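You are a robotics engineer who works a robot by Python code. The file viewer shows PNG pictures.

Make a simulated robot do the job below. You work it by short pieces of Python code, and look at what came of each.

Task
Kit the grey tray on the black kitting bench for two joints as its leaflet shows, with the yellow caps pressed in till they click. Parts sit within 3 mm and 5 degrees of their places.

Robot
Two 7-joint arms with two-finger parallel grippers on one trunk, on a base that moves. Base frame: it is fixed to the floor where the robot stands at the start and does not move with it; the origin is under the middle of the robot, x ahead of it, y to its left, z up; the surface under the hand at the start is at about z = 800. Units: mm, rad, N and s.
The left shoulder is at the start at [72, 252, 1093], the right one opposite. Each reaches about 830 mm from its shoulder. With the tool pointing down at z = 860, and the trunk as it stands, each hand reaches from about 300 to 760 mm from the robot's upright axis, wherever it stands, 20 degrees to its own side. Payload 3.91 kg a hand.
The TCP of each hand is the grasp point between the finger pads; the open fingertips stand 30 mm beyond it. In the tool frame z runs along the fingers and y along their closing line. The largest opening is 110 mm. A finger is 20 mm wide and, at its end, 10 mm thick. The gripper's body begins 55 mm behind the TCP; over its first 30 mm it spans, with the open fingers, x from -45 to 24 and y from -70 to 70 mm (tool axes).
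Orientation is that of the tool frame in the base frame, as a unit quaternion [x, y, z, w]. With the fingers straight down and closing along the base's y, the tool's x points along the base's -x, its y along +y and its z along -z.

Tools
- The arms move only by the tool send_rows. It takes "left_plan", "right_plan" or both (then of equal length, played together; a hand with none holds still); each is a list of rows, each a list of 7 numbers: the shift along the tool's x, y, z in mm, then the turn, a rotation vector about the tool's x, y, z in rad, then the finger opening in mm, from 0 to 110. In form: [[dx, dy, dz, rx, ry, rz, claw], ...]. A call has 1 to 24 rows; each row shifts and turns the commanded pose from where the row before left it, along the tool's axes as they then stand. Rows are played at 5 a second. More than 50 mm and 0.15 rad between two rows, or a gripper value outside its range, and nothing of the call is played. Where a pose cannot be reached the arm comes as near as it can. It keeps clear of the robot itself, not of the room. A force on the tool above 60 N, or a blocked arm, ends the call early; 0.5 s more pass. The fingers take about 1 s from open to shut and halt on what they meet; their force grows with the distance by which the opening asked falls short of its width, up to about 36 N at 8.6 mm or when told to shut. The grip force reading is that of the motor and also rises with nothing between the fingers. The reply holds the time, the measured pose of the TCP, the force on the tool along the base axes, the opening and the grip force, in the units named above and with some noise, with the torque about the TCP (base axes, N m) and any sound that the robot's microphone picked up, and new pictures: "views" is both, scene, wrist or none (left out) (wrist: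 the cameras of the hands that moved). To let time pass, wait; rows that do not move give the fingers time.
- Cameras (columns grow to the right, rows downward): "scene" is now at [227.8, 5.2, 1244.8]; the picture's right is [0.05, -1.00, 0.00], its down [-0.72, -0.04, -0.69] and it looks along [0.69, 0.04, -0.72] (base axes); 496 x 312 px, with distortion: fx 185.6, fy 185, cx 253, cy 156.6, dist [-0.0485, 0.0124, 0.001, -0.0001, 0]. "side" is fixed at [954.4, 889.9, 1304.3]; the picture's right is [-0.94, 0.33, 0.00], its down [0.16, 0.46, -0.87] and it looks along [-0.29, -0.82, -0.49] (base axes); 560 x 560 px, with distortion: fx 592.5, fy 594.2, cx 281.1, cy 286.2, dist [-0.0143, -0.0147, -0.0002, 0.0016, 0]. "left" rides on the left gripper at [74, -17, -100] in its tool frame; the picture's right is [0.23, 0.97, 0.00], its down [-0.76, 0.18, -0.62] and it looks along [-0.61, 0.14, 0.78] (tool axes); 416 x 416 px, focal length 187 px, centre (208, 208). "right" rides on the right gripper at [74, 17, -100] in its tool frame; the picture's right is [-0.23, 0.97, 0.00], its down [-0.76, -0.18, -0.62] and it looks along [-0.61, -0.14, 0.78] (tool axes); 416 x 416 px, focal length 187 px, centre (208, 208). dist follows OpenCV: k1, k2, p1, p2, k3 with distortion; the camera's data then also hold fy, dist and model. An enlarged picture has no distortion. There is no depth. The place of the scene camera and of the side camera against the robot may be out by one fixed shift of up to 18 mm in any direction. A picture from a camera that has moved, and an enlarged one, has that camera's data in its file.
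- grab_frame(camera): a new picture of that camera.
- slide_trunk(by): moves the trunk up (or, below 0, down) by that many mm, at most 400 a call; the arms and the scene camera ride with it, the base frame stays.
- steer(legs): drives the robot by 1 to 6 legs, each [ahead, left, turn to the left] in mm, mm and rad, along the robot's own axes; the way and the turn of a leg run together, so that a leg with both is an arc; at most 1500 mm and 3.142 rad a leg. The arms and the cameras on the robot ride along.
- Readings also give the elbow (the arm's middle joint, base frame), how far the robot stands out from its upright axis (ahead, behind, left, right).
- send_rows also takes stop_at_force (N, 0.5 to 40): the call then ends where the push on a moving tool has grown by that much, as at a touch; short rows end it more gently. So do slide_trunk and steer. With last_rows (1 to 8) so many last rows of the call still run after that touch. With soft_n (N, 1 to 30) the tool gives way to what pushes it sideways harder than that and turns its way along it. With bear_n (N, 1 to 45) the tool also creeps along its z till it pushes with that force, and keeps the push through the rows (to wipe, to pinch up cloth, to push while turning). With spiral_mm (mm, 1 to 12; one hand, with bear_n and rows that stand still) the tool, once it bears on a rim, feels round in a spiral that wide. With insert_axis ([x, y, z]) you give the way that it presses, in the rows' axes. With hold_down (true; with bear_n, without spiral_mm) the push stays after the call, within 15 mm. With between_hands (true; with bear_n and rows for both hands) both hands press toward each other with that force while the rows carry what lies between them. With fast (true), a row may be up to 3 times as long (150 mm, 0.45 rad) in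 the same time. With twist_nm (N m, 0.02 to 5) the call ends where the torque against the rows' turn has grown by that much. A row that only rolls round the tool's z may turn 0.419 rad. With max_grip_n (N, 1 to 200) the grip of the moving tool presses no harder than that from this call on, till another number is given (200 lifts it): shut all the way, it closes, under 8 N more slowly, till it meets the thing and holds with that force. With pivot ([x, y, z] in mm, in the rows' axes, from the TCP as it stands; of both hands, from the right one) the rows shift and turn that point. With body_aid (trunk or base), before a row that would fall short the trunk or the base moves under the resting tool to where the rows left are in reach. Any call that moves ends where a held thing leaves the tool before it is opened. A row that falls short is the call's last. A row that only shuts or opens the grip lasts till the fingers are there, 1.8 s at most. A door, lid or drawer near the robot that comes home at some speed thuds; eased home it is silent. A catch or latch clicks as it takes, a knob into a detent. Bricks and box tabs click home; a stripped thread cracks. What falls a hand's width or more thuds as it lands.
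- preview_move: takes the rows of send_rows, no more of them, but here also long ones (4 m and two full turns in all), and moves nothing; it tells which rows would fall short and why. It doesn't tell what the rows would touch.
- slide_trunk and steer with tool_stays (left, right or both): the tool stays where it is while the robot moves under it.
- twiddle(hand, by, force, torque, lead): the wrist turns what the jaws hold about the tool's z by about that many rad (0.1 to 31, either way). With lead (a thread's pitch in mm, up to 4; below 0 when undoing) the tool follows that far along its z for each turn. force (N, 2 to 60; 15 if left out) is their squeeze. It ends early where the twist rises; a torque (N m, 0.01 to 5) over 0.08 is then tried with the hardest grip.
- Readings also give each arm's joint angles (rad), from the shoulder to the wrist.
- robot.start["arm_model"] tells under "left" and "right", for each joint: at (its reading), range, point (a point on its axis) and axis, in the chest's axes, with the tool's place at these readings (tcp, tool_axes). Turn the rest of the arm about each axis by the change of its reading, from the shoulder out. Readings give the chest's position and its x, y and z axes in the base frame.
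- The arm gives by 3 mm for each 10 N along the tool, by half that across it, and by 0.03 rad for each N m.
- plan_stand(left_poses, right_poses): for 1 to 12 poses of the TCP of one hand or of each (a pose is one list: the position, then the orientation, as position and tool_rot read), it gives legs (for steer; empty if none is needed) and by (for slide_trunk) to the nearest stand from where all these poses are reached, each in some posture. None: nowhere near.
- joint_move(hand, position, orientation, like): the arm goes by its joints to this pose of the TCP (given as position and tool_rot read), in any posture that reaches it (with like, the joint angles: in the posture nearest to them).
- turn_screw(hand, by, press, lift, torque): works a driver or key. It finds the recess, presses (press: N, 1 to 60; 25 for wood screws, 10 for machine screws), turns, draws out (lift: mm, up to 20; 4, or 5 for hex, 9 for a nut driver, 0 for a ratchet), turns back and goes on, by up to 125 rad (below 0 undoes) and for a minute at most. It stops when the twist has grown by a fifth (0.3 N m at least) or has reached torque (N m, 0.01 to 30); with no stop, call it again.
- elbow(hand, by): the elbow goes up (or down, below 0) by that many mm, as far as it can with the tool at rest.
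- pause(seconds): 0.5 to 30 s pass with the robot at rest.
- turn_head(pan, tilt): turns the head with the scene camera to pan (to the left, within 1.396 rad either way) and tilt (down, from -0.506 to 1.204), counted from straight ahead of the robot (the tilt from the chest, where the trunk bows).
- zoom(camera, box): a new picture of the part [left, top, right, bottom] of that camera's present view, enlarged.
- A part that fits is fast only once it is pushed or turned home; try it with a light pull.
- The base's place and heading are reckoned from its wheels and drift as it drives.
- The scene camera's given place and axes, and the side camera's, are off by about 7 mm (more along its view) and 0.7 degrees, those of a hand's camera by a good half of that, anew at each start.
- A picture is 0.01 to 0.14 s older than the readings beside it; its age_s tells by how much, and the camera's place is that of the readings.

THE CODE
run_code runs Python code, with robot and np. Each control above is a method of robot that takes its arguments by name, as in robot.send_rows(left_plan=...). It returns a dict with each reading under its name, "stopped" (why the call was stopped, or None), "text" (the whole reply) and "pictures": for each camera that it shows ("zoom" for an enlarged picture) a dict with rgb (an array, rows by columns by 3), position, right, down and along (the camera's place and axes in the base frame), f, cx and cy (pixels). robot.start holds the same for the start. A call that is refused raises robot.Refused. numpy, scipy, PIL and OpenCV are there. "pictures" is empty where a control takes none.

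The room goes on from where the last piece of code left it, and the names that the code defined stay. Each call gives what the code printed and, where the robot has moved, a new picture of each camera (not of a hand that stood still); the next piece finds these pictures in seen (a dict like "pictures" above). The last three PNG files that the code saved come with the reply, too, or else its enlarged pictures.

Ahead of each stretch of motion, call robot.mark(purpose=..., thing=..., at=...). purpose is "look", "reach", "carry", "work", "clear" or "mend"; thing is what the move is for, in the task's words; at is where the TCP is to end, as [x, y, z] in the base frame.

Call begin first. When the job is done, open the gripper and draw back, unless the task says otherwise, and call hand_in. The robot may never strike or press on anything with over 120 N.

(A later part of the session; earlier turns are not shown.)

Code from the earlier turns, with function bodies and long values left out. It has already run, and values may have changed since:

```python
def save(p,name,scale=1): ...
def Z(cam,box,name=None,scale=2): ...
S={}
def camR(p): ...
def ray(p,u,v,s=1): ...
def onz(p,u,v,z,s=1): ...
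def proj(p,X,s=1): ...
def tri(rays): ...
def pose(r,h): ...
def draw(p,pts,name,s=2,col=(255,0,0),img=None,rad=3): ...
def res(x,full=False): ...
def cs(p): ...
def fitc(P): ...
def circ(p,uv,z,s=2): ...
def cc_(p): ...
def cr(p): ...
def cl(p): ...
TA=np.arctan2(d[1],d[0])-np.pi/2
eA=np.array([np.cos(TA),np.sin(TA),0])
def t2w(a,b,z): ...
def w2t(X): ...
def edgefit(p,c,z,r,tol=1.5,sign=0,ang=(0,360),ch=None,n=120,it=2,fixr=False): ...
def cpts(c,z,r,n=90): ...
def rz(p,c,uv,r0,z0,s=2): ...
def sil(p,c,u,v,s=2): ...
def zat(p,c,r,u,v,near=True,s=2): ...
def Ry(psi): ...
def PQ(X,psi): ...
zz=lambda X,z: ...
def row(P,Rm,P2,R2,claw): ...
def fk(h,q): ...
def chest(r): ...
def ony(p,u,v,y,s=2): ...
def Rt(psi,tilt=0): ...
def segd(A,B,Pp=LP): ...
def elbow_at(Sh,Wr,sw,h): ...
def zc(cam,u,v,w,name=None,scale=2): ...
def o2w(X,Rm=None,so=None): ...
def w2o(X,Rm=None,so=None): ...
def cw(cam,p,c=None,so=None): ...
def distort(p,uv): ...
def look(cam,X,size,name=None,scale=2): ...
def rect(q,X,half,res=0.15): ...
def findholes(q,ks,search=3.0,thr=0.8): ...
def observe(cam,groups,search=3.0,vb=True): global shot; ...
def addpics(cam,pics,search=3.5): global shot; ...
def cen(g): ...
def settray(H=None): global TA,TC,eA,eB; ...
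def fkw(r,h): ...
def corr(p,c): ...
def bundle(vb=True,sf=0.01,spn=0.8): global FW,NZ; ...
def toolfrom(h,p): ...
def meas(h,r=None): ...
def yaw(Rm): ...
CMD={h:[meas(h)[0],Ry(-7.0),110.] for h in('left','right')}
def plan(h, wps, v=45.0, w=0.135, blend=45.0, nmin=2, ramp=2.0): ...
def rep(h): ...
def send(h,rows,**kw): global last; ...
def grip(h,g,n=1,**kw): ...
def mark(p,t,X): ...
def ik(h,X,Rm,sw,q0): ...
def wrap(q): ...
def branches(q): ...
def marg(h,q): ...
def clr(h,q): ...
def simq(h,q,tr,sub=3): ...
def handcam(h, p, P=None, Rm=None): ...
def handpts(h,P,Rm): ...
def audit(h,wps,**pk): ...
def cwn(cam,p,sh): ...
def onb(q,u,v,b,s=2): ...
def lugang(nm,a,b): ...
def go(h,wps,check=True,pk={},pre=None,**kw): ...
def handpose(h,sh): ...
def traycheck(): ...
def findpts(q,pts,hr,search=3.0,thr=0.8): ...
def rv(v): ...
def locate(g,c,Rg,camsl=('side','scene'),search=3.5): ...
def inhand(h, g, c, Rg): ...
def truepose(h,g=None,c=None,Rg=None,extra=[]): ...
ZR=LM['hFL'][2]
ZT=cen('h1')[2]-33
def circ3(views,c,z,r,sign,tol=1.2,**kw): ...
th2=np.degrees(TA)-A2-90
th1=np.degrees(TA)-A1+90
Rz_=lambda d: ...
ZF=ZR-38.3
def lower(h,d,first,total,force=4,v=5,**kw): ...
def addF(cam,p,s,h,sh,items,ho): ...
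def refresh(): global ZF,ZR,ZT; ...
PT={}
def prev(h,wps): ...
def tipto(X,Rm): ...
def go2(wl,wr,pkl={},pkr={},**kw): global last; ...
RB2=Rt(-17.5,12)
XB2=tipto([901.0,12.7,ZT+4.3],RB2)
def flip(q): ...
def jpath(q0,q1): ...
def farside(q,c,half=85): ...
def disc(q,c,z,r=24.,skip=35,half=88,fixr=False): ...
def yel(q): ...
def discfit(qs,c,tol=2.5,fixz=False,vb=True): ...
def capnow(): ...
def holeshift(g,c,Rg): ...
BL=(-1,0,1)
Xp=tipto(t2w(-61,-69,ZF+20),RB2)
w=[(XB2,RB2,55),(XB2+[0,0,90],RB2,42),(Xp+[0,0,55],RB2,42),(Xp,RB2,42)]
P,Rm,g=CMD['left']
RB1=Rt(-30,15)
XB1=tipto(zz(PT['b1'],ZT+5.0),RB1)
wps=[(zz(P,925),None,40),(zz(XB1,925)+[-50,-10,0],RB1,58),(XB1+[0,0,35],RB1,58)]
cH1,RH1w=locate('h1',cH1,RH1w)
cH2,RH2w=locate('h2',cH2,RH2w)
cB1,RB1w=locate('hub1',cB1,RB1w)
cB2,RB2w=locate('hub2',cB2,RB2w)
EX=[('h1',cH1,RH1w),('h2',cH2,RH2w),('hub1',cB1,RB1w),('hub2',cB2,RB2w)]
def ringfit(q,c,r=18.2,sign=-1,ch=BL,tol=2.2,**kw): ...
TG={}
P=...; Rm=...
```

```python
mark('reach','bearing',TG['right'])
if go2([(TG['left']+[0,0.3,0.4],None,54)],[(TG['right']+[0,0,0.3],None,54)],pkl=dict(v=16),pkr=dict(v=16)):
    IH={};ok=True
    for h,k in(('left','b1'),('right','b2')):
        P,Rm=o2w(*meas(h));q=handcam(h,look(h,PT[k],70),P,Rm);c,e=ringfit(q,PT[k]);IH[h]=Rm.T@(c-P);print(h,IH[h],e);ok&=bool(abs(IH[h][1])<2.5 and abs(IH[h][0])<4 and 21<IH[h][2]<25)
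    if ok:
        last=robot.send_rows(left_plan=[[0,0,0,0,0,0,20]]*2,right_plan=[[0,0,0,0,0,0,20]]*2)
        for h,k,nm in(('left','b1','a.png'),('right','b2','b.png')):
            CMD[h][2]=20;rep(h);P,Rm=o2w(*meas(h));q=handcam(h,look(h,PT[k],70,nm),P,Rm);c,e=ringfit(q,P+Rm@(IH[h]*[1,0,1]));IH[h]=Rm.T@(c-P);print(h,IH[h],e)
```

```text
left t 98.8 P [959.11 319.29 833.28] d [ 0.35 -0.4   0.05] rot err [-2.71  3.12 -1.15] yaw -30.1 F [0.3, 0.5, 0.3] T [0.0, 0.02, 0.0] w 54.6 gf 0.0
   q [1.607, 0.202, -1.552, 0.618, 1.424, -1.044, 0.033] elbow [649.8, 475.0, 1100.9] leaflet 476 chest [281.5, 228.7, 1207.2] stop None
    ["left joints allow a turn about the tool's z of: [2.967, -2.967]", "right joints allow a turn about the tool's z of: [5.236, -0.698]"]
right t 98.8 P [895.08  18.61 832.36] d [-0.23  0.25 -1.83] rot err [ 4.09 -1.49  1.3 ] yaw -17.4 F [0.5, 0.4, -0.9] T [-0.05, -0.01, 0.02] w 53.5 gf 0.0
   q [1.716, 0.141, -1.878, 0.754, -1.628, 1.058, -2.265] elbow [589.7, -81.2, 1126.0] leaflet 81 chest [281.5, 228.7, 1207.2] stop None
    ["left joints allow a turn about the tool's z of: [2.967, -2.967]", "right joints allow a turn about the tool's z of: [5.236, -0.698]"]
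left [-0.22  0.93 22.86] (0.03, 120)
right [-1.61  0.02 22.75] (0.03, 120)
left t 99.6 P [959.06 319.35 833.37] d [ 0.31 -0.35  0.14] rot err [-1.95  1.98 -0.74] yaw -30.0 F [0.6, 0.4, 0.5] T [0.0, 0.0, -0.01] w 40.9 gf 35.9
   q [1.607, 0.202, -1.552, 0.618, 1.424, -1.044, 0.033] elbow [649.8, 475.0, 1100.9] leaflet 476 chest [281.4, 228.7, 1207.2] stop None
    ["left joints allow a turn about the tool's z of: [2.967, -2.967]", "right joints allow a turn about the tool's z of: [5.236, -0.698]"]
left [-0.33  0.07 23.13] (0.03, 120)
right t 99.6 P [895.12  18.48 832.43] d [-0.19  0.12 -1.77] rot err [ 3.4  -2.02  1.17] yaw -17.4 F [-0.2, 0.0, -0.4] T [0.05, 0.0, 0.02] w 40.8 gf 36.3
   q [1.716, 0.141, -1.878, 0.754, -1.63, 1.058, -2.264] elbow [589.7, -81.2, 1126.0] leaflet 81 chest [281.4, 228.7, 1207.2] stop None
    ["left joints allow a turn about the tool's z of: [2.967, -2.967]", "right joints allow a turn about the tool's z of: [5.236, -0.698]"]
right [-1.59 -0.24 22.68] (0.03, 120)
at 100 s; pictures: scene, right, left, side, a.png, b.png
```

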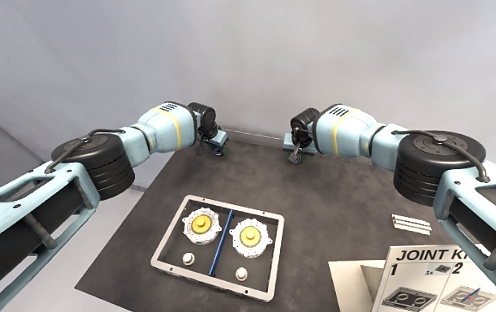

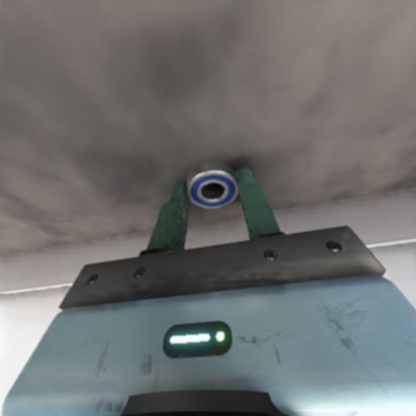

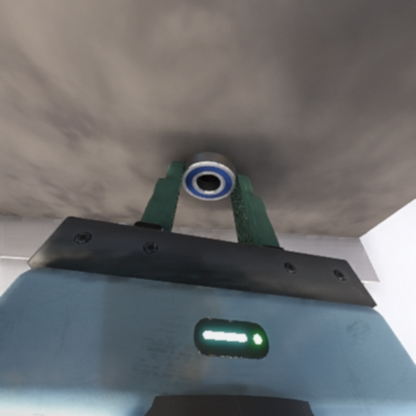

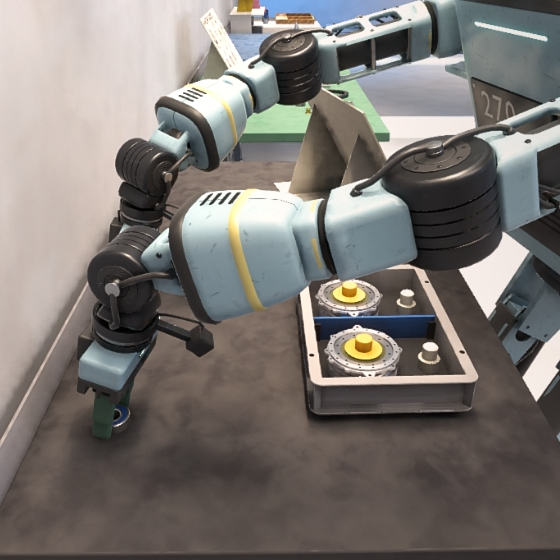

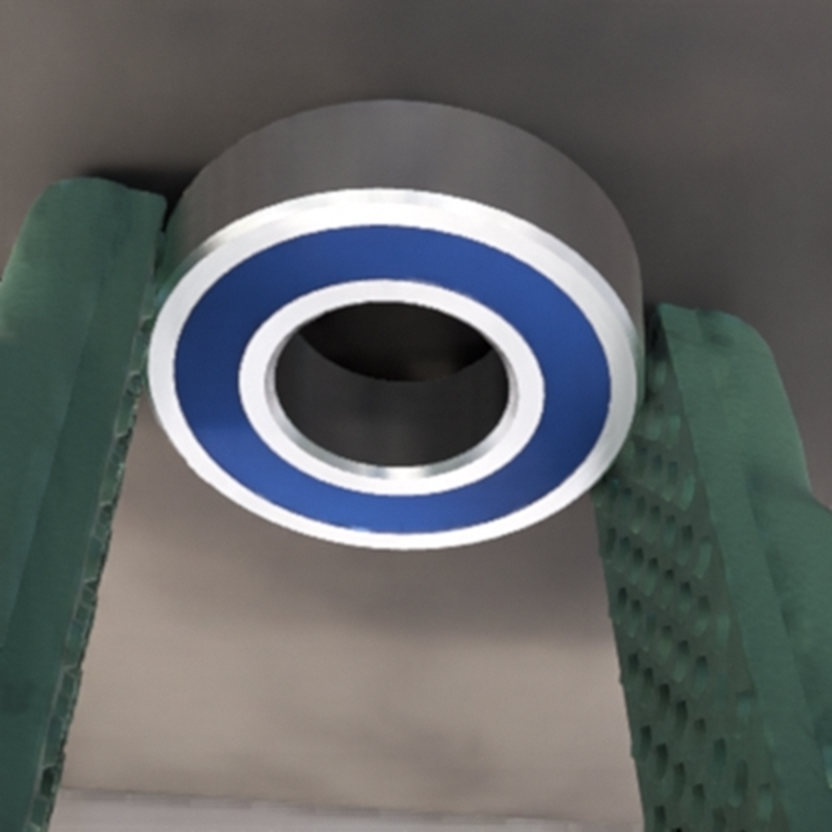

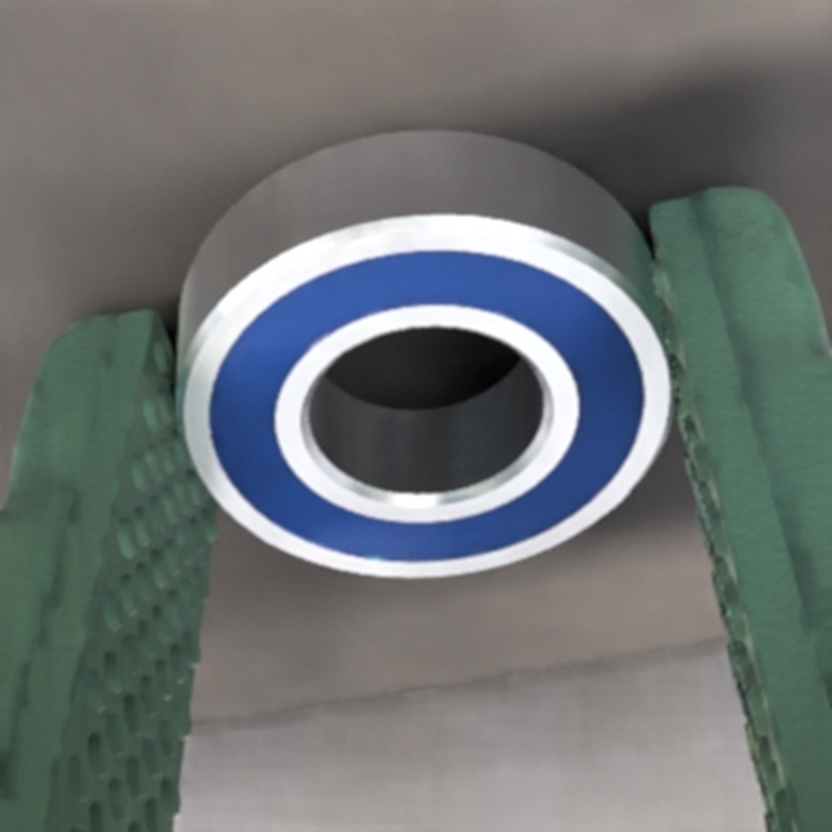

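```python
PEG={}
for h,b in(('left',69),('right',-69)):
    c=t2w(-60.9,b,ZR-4.5);PEG[h],e,rs=circ3([cw('side',look('side',c,60)),cw('scene',look('scene',c,80))],c,c[2],7.8,-1,0.9,ch=(0,0,1));print('peg',w2t(PEG[h]),e,rs)
def bearnow(h):
    Pt,Rt_=truepose(h,extra=EX);c0=Pt+Rt_@IH[h]
    qh=handcam(h,look(h,c0-[0,0,10],90,'b.png'),Pt,Rt_);c1,e=ringfit(qh,c0);print('by hand',w2t(c1),e,'in tool',Rt_.T@(c1-Pt))
    qs=cw('side',look('side',c0,100,'a.png'));return Pt,Rt_,c1,qh,qs
XG=w2o(PEG['right']+[0,0,-6]-RB2@IH['right'])-0.9*eA;P=CMD['right'][0]
wps=[(zz(P,880),None,None),(zz(P,922)+[-45,25,0],None,None),(zz(XG,922),None,None),(XG+[0,0,26],None,None)]
audit('right',wps,blend=20);print(prev('right',wps+[(XG,None,None)]))
mark('carry','bearing',XG)
if go('right',wps,pk=dict(blend=20)):
    Pt,Rt_,c,qh,qs=bearnow('right')
```

```text
peg [-60.85  68.94 853.12] [0.0, 0.0] [(7.75, 0.03, 115), (7.76, 0.03, 84)]
peg [-60.89 -69.13 853.05] [0.0, 0.0] [(7.77, 0.03, 114), (7.77, 0.03, 120)]
rows 14 hand-leaflet 138 max a 876 arm-leaflet 102 joint margin 0.33 end q [ 1.87 -0.07 -1.95  2.13 -1.95  1.43 -0.69]
every row is in reach
right t 102.8 P [513.05 238.67 893.55] d [-0.13 -0.44 -1.37] rot err [ 3.79 -1.   -0.16] yaw -17.5 F [1.3, 0.6, -0.8] T [-0.01, -0.02, 0.02] w 40.8 gf 36.1
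   q [1.866, -0.065, -1.951, 2.131, -1.957, 1.435, -0.688] elbow [601.5, -15.6, 1175.2] leaflet 117 chest [281.3, 228.6, 1207.7] stop None
    ["right joints allow a turn about the tool's z of: [4.014, -2.443]"]
hand (tray frame) [-67.43 -69.28 895.84] vs reading [ 0.61 -0.13  2.29] [-0.24 -0.5  -0.41] yaw -17.56 views [1, 4, 5] None rms 0.33
by hand [-60.32 -69.49 873.14] (0.04, 120) in tool [-2.23 -0.28 23.68]
at 103 s; pictures: scene, right, side, b.png, a.png
```

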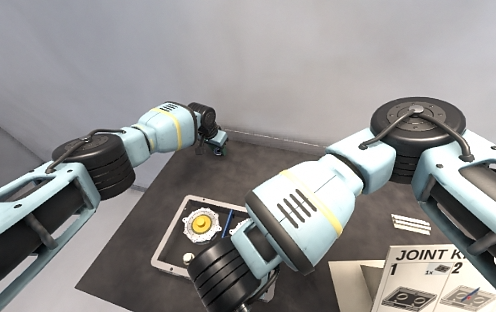

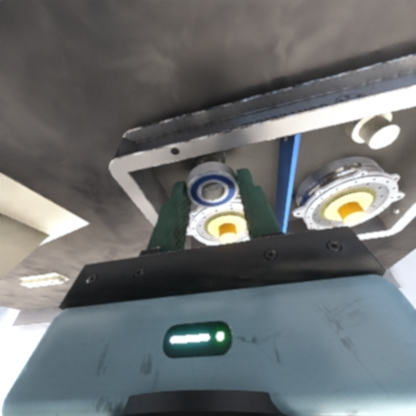

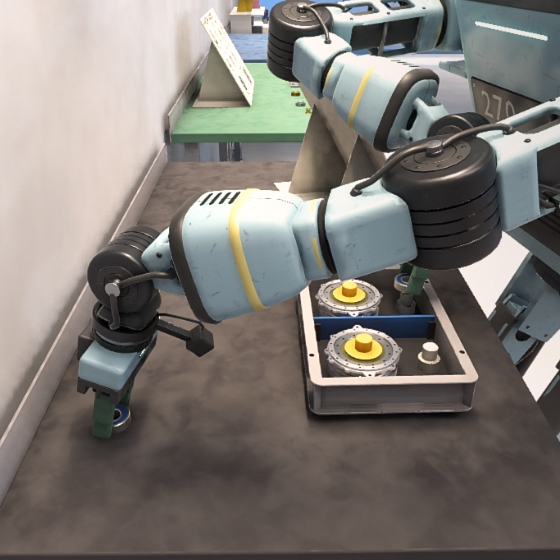

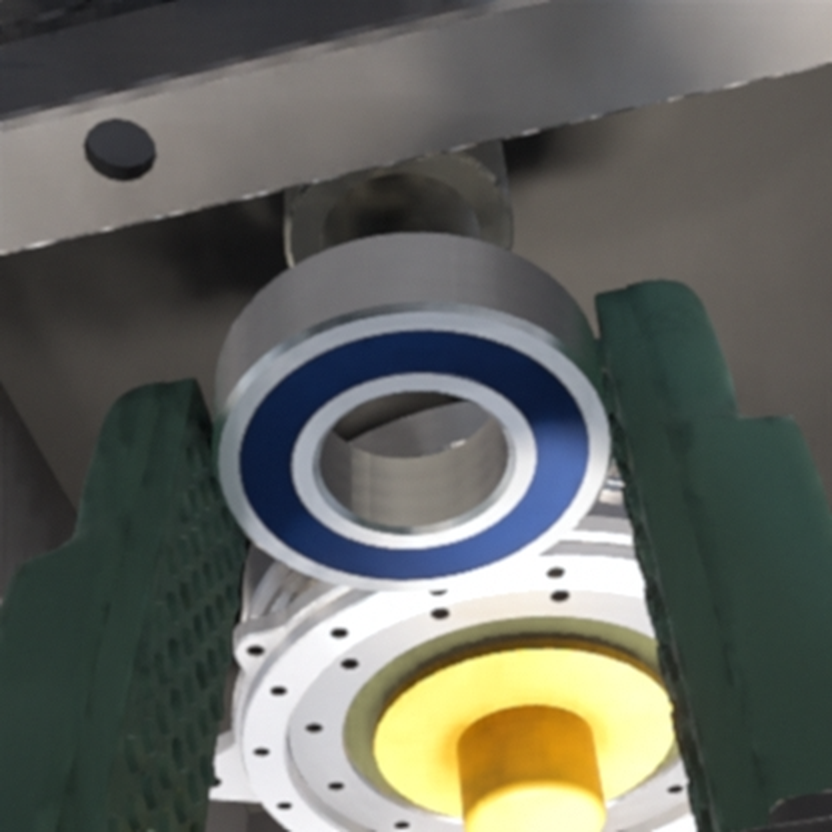

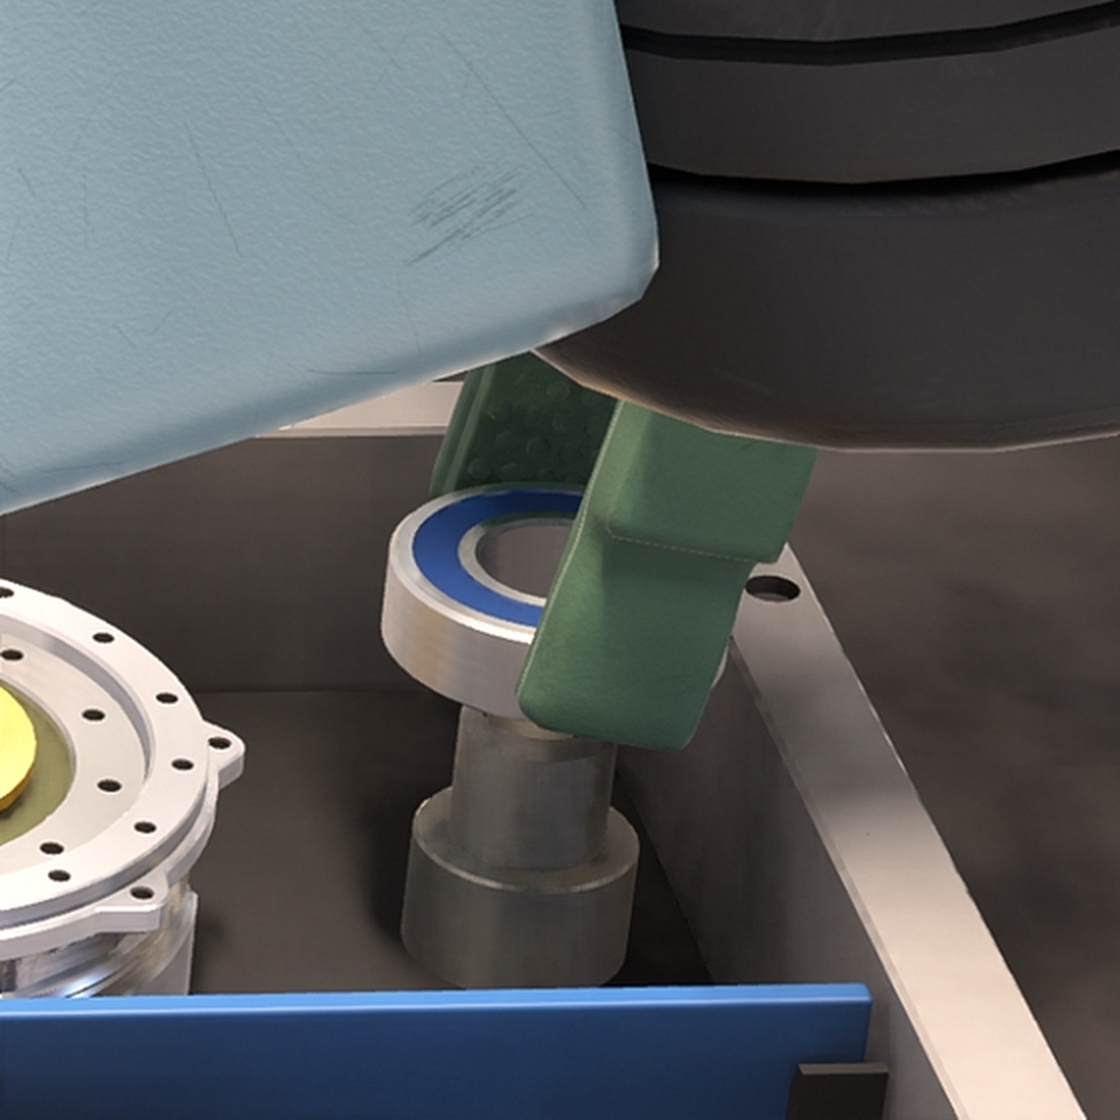

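```python
f=edgefit(qs,c,c[2],18.2,2,-1,(-85,55),BL,it=3,fixr=True);print(w2t(zz(f[0],c[2])),f)
X,e=tri([ray(qh,*proj(qh,c)),ray(qs,*proj(qs,zz(f[0],c[2])))]);print(w2t(X),e,'in tool',Rt_.T@(X-Pt))
print(sil(qs,X,383,605),sil(qs,PEG['right'],456,770),sil(qs,PEG['right'],612,780),sil(qh,PEG['right'],284,225),sil(qh,PEG['right'],513,225))
```

```text
[-61.74 -71.06 873.14] (array([519.09, 231.28]), 18.2, 0.0, 120)
[-61.26 -69.35 874.1 ] [0.0, 0.0] in tool [-1.5  -0.13 22.55]
20.94 9.49 9.61 13.99 14.02
at 103 s; pictures: none, as the robot has not moved
```

```python
d=(PEG['right']-0.2*eA-X)*[1,1,0];IH['right']=Rt_.T@(X-Pt)
mark('carry','bearing',CMD['right'][0]+d-[0,0,27])
lower('right',d,5,30,force=5)
Pt,Rt_=truepose('right',extra=EX);print('bearing top',w2t(Pt+Rt_@IH['right']))
look('side',PEG['right'],100,'a.png');look('right',PEG['right'],90,'b.png');
```

```text
right t 104.8 P [513.75 238.38 868.  ] d [ 0.34 -0.89  0.  ] rot err [ 2.99 -1.79  1.  ] yaw -17.4 F [-0.3, -0.2, 0.7] T [0.01, -0.01, -0.02] w 40.8 gf 36.5
   q [1.822, -0.075, -2.007, 2.093, -2.016, 1.408, -0.688] elbow [602.6, -12.6, 1160.2] leaflet 105 chest [281.1, 228.6, 1207.7] stop stopped in row 7 (right hand): the force on the tool changed by as much as was asked; the commanded pose now lies on the row's line, as far along as the tool got
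    ["right joints allow a turn about the tool's z of: [4.189, -2.269]", "stopped in row 7 (right hand): the force on the tool changed by as much as was asked; the commanded pose now lies on the row's line, as far along as the tool got"]
   sank 26.913005050340644
hand (tray frame) [-66.97 -68.62 868.46] vs reading [0.54 0.67 0.46] [ 0.62 -0.55 -0.56] yaw -17.51 views [1, 9, 4, 4, 4] None rms 0.18
bearing top [-60.79 -68.67 846.72]
at 105 s; pictures: scene, right, side, a.png, b.png
```

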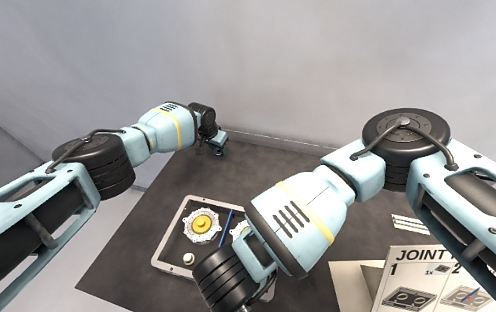

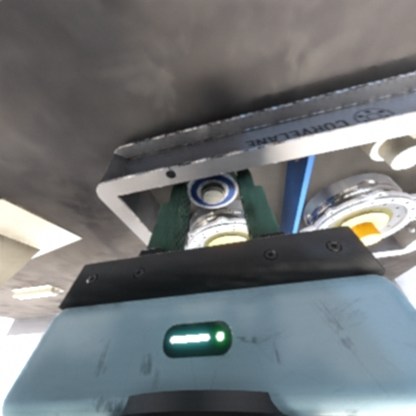

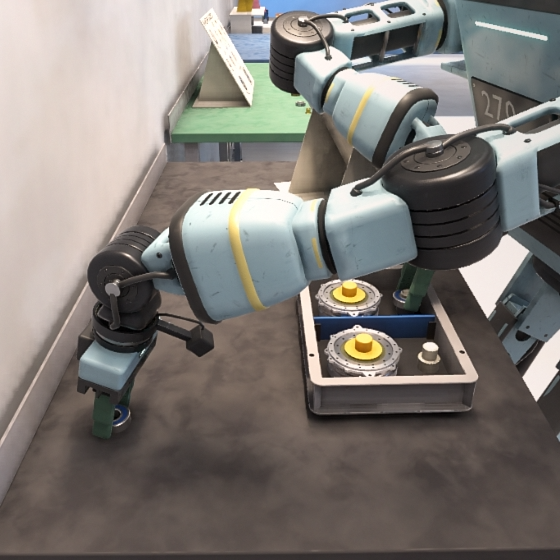

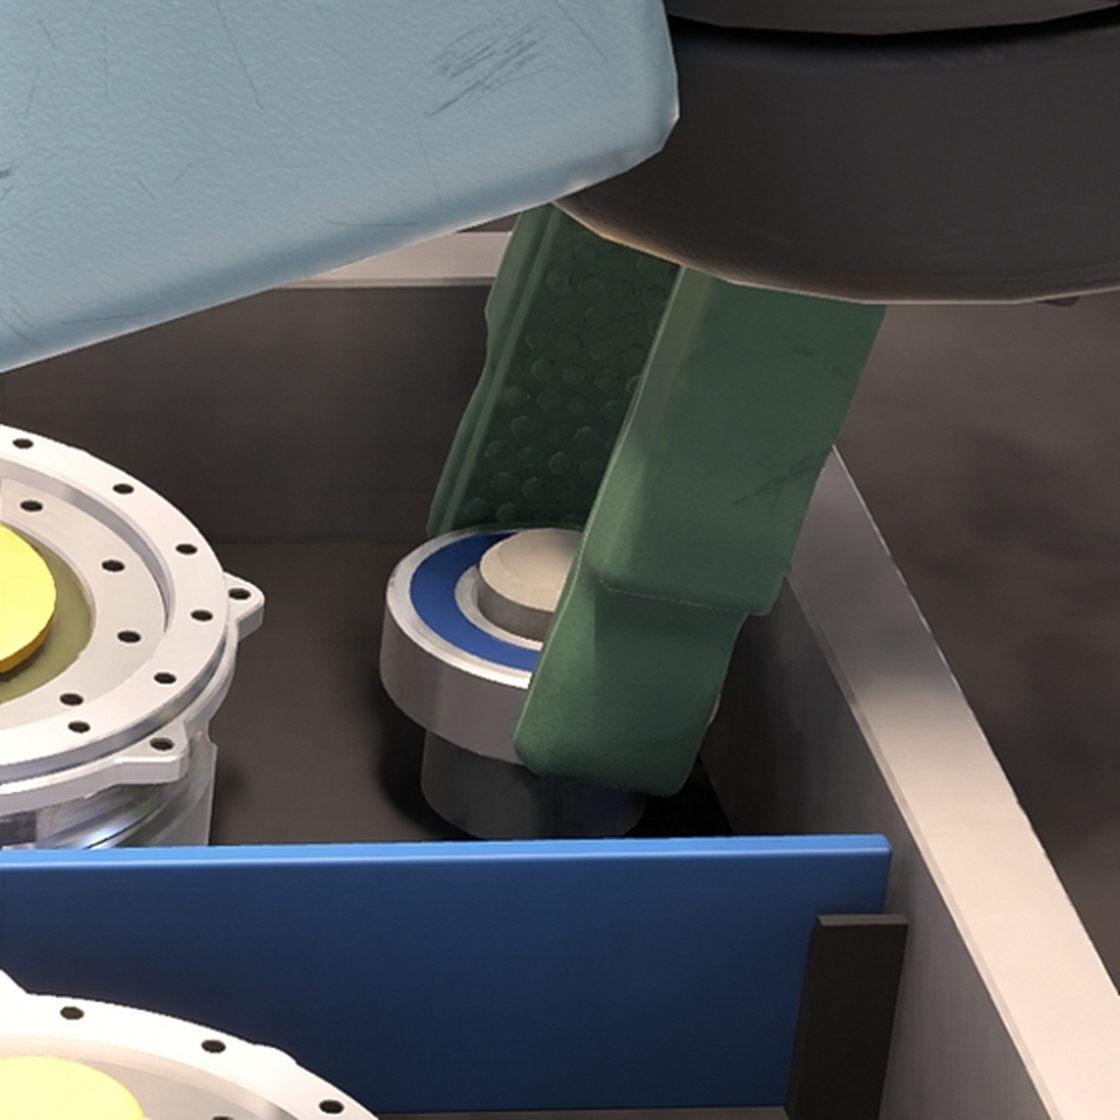

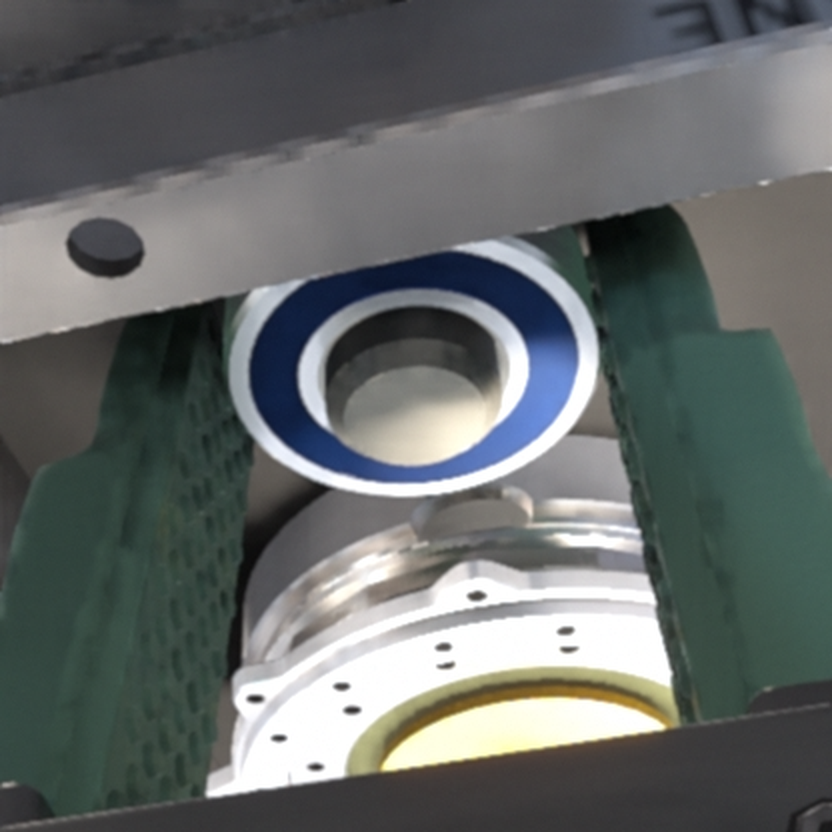

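```python
P=CMD['right'][0]
mark('clear','bearing',P+[0,0,50]);grip('right',52)
wr=[(P+[0,0,55],None,52),((680,20,1010),Ry(-17.5),70)]
RG=Rt(np.degrees(TA)-180,15);XG=w2o(PEG['left']+[0,0,-6.3]-RG@IH['left'])-0.4*eA;P=CMD['left'][0]
wl=[(zz(P,885),Rt(-46,15),None),(zz(P,922)+[-55,8,0],Rt(-66,15),None),((zz(P,922)+zz(XG,922))/2,Rt(-120,15),None),(zz(XG,922),Rt(-185,15),None),(XG+[0,0,27],RG,None)]
audit('right',wr,blend=20);audit('left',wl,blend=25,w=0.14)
mark('carry','bearing',XG)
if go2(wl,wr,pkl=dict(blend=25,w=0.14),pkr=dict(blend=20)):
    Pt,Rt_,c,qh,qs=bearnow('left')
```

```text
right t 105.5 P [513.44 239.03 868.53] d [ 0.02 -0.24  0.53] rot err [ 3.43 -1.49  0.67] yaw -17.5 F [-0.6, -1.1, -0.6] T [-0.01, -0.04, 0.0] w 51.8 gf 0.0
   q [1.822, -0.077, -2.005, 2.091, -2.014, 1.408, -0.688] elbow [599.6, -11.1, 1157.2] leaflet 105 chest [281.2, 228.7, 1207.7] stop None
    ["right joints allow a turn about the tool's z of: [4.189, -2.269]"]
rows 10 hand-leaflet 79 max a 697 arm-leaflet 124 joint margin 0.31 end q [ 2.09  0.67 -1.79  1.93 -1.48  1.42 -1.72]
rows 23 hand-leaflet 298 max a 861 arm-leaflet 365 joint margin 0.24 end q [ 1.64  0.78 -1.7   2.24  1.47 -1.51 -1.84]
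left t 110.4 P [567.39 367.03 896.83] d [0.47 0.25 0.75] rot err [-3.09  4.8  -1.09] yaw 162.5 F [-0.4, 0.0, -1.0] T [-0.02, 0.01, -0.02] w 40.9 gf 36.1
   q [1.63, 0.78, -1.689, 2.244, 1.475, -1.52, -1.85] elbow [600.5, 656.0, 1126.3] leaflet 366 chest [281.1, 228.8, 1207.7] stop None
    ["left joints allow a turn about the tool's z of: [1.047, -4.887]", "right joints allow a turn about the tool's z of: [4.712, -1.222]"]
right t 110.4 P [ 680.39   19.22 1010.99] d [ 0.39 -0.78  0.99] rot err [ 3.02 -1.05  2.48] yaw -17.4 F [0.3, 0.5, -0.3] T [0.0, -0.01, -0.03] w 70.7 gf 0.1
   q [2.079, 0.677, -1.78, 1.937, -1.484, 1.426, -1.721] elbow [522.6, -242.6, 1239.2] leaflet 167 chest [281.1, 228.8, 1207.7] stop None
    ["left joints allow a turn about the tool's z of: [1.047, -4.887]", "right joints allow a turn about the tool's z of: [4.712, -1.222]"]
hand (tray frame) [-53.64  69.88 897.29] vs reading [1.03 0.19 0.47] [-0.41  0.92  4.59] yaw 162.74 views [1, 9, 7] None rms 0.44
by hand [-59.61  69.69 875.46] (0.03, 120) in tool [-0.01  0.06 22.63]
at 110 s; pictures: scene, right, left, side, b.png, a.png
```

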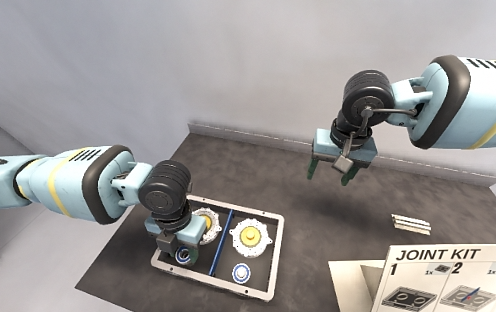

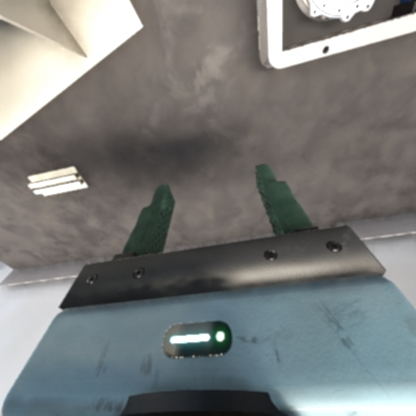

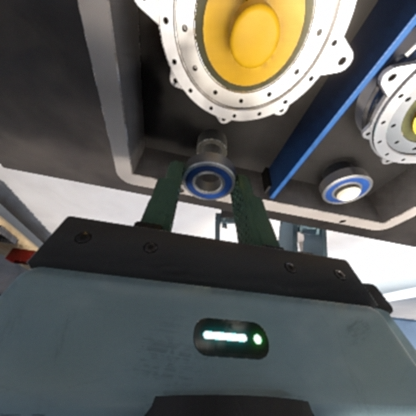

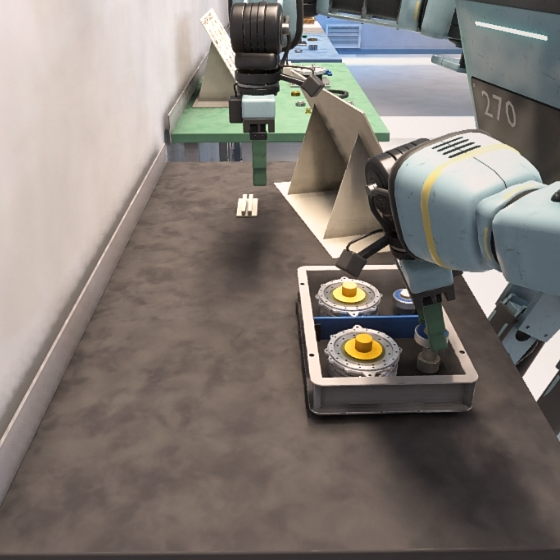

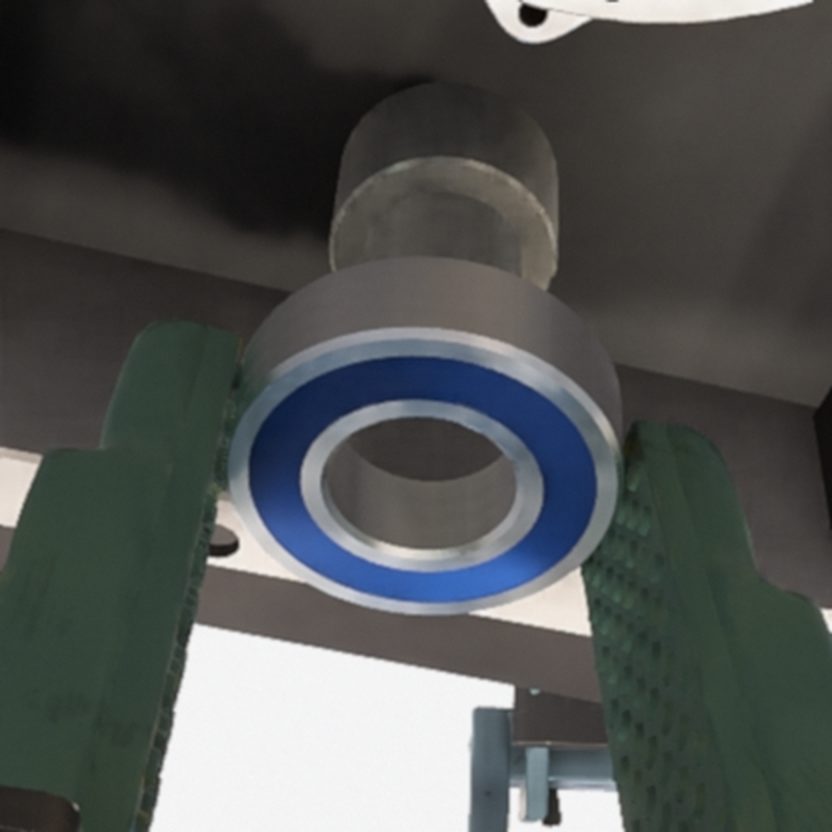

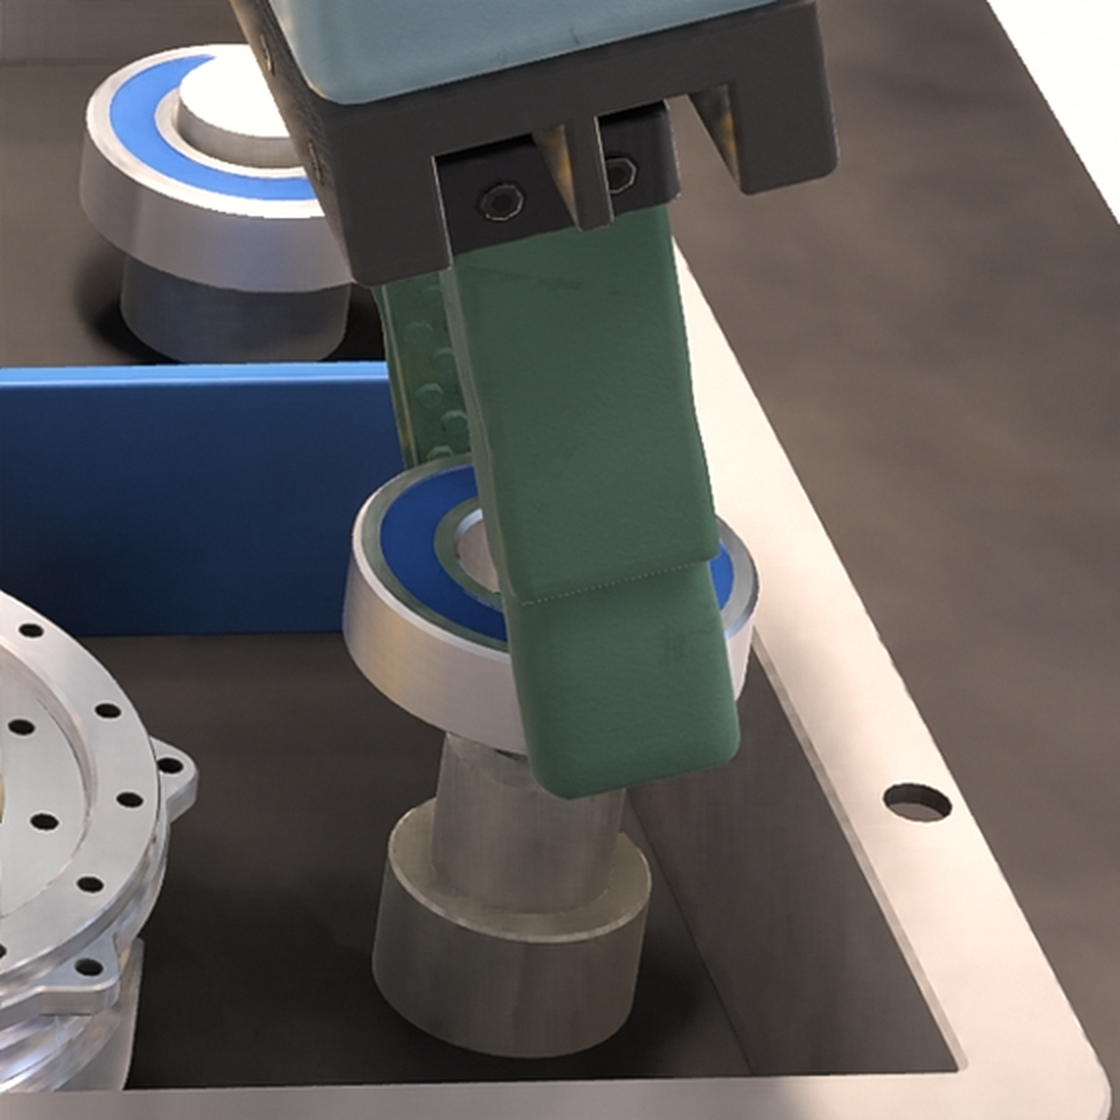

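```python
f=edgefit(qs,c,c[2],18.2,2,-1,(-70,45),BL,it=3,fixr=True)
qc=cw('scene',look('scene',c,60));f2=edgefit(qc,c,c[2],18.2,2,-1,(120,260),BL,it=3,fixr=True)
X,e=tri([ray(qh,*proj(qh,c)),ray(qs,*proj(qs,zz(f[0],c[2]))),ray(qc,*proj(qc,zz(f2[0],c[2])))]);print(w2t(X),e,'in tool',Rt_.T@(X-Pt))
print(sil(qs,X,346,590),sil(qs,X,757,610),sil(qh,PEG['left'],335,205),sil(qh,PEG['left'],558,225))
if max(e)<0.6:
    d=(PEG['left']-0.1*eA-X)*[1,1,0];IH['left']=Rt_.T@(X-Pt)
    mark('carry','bearing',CMD['left'][0]+d-[0,0,28])
    lower('left',d,5,31.5,force=5)
    Pt,Rt_=truepose('left',extra=EX);print('bearing top',w2t(Pt+Rt_@IH['left']))
    look('side',PEG['left'],100,'a.png');look('left',PEG['left'],90,'b.png')
```

```text
[-59.46  69.68 875.55] [0.0, 0.1, 0.1] in tool [ 0.11  0.07 22.51]
21.03 21.07 14.17 13.99
left t 112.6 P [565.16 366.37 868.3 ] d [-0.13 -0.15  0.  ] rot err [-3.39  3.22 -1.97] yaw 162.5 F [1.3, -1.2, 0.4] T [0.02, -0.01, 0.05] w 40.9 gf 35.9
   q [1.576, 0.768, -1.721, 2.208, 1.403, -1.485, -1.866] elbow [598.9, 657.2, 1108.1] leaflet 365 chest [281.1, 228.7, 1207.7] stop stopped in row 7 (left hand): the force on the tool changed by as much as was asked; the commanded pose now lies on the row's line, as far along as the tool got
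    ["left joints allow a turn about the tool's z of: [1.047, -4.887]", "stopped in row 7 (left hand): the force on the tool changed by as much as was asked; the commanded pose now lies on the row's line, as far along as the tool got"]
   sank 27.77149271704093
hand (tray frame) [-55.1   69.3  868.72] vs reading [1.7  0.73 0.42] [-0.8   1.3   1.16] yaw 162.49 views [1, 9, 7] None rms 0.38
bearing top [-60.89  69.12 846.97]
at 113 s; pictures: scene, left, side, a.png, b.png
```

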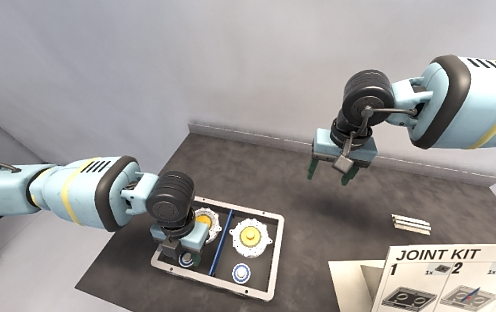

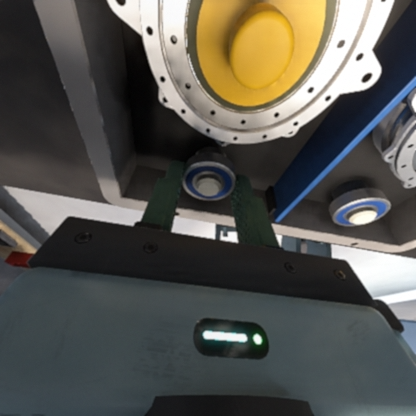

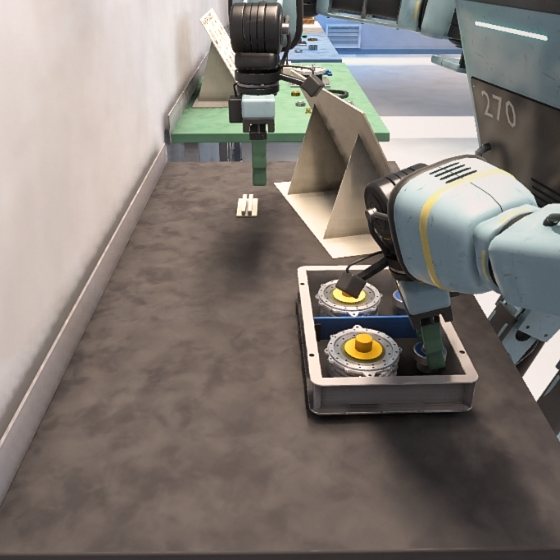

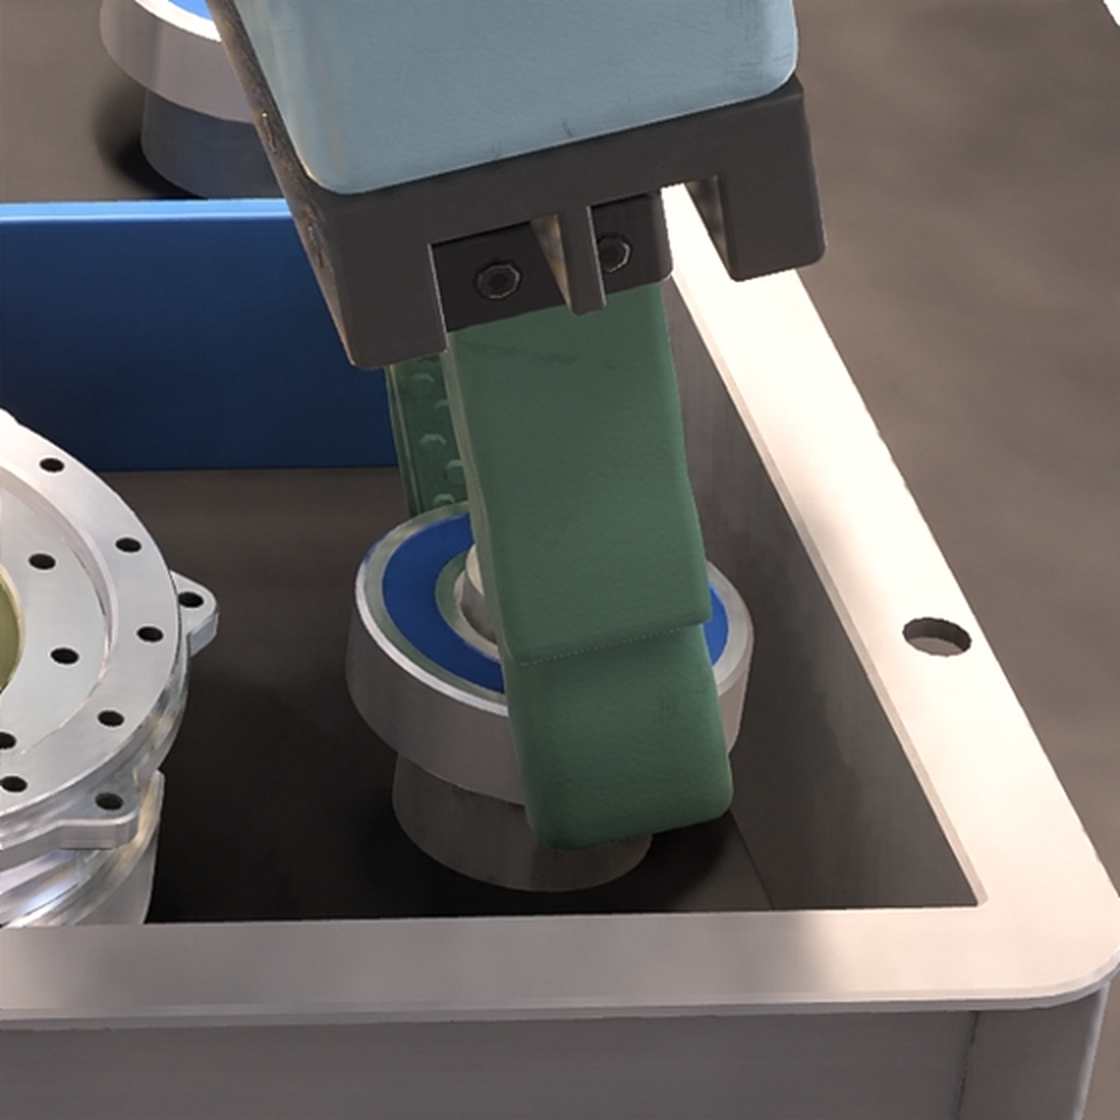

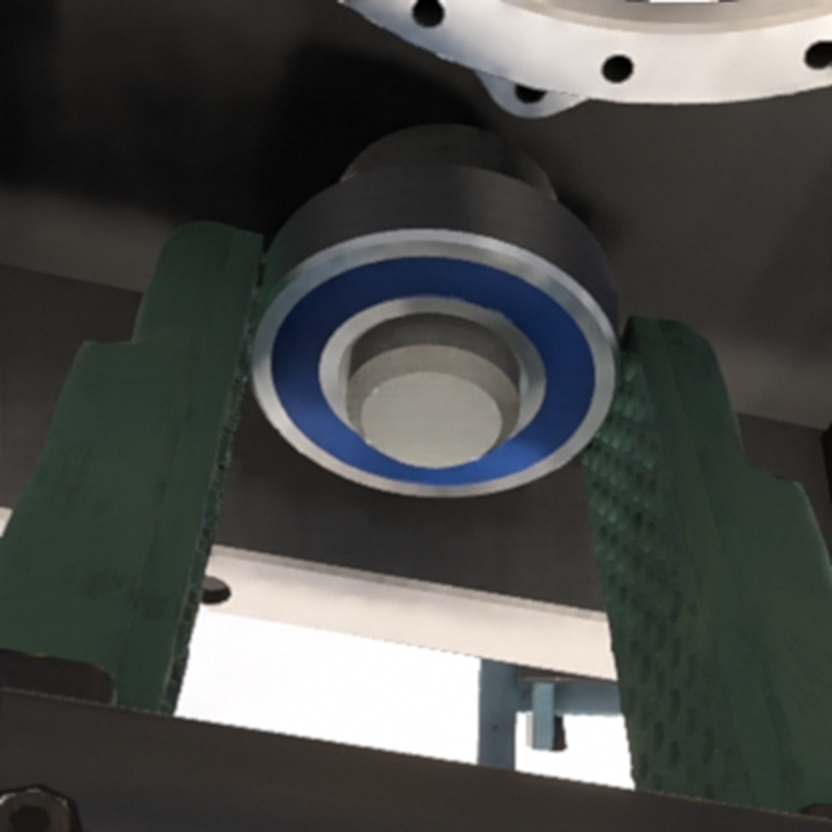

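```python
P=CMD['left'][0];XE=np.array([620,520,1040.])
mark('clear','bearing',XE);grip('left',52)
go('left',[(P+[0,0,60],None,52),(XE,None,70)],pk=dict(blend=22))
H=traycheck()
for g,c,Rg in EX:locate(g,c,Rg)
print('wanted turns',th1,th2)
for c in(cB1,cB2):
    c=zz(c,851.4);qs=cw('side',look('side',c,80));qc=cw('scene',look('scene',c,80));discfit([qs,qc],c)
for h in PEG:
    c=zz(PEG[h],846.8);X,e,rs=circ3([cw('side',look('side',c,60)),cw('scene',look('scene',c,60))],c,c[2],18.2,-1,1.2,ch=BL);print('bearing',w2t(X),e,rs)
look('side',t2w(0,0,845),250,'a.png');pf2=look('scene',t2w(0,0,850),270,'b.png',2.5);pl=look('scene',(497,8,1066),120,'c.png',2)
```

```text
left t 113.1 P [565.39 366.42 868.25] d [ 0.11 -0.1  -0.05] rot err [-3.18  2.16 -1.16] yaw 162.5 F [0.6, 0.9, -0.8] T [0.0, -0.01, 0.02] w 51.8 gf 0.1
   q [1.576, 0.768, -1.721, 2.208, 1.401, -1.485, -1.864] elbow [598.9, 657.2, 1108.1] leaflet 365 chest [281.2, 228.7, 1207.7] stop None
    ["left joints allow a turn about the tool's z of: [1.047, -4.887]"]
left t 115.1 P [ 621.89  521.49 1040.59] d [1.89 1.49 0.59] rot err [-8.61  1.72  1.31] yaw 162.6 F [0.2, 0.0, -0.4] T [0.02, 0.01, 0.0] w 69.2 gf 0.0
   q [1.89, 1.255, -1.475, 2.215, 1.808, -1.815, -2.332] elbow [497.0, 767.2, 1201.8] leaflet 516 chest [281.5, 228.0, 1207.9] stop None
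    ["left joints allow a turn about the tool's z of: [0.698, -5.236]"]
hFL [ 0.11 -0.08]; hFR [ 0.14 -0.12]; hNL [ 0.12 -0.06]; hNR [ 0.1  -0.14]; 
h1 at [645.18 338.63 852.1 ] tray [ 26.41  69.12 852.1 ] rot [65.73 -0.   -0.01] n [16, 16] rms 0.11
h2 at [603.84 206.81 852.03] tray [ 26.45 -69.02 852.03] rot [-94.19  -0.03  -0.01] n [16, 16] rms 0.15
hub1 at [645.25 338.48 849.15] tray [ 26.52  69.   849.15] rot [-36.39  -0.03   0.04] n [11, 12] rms 0.13
hub2 at [603.91 206.62 849.07] tray [ 26.57 -69.18 849.07] rot [ 1.35 -0.09  0.05] n [9, 12] rms 0.11
wanted turns 65.77122470959158 -94.3043526080933
disc [645.46 339.02 851.34] tray [ 26.56  69.58 851.34] [57, 77] 0.2
disc [604.09 207.09 852.11] tray [ 26.6  -68.68 852.11] [38, 99] 0.17
bearing [-60.85  68.95 847.04] [0.1, 0.1] [(18.26, 0.04, 120), (18.24, 0.04, 120)]
bearing [-61.04 -68.97 846.96] [0.1, 0.1] [(18.26, 0.04, 120), (18.25, 0.04, 120)]
at 115 s; pictures: scene, left, side, a.png, b.png, c.png
```

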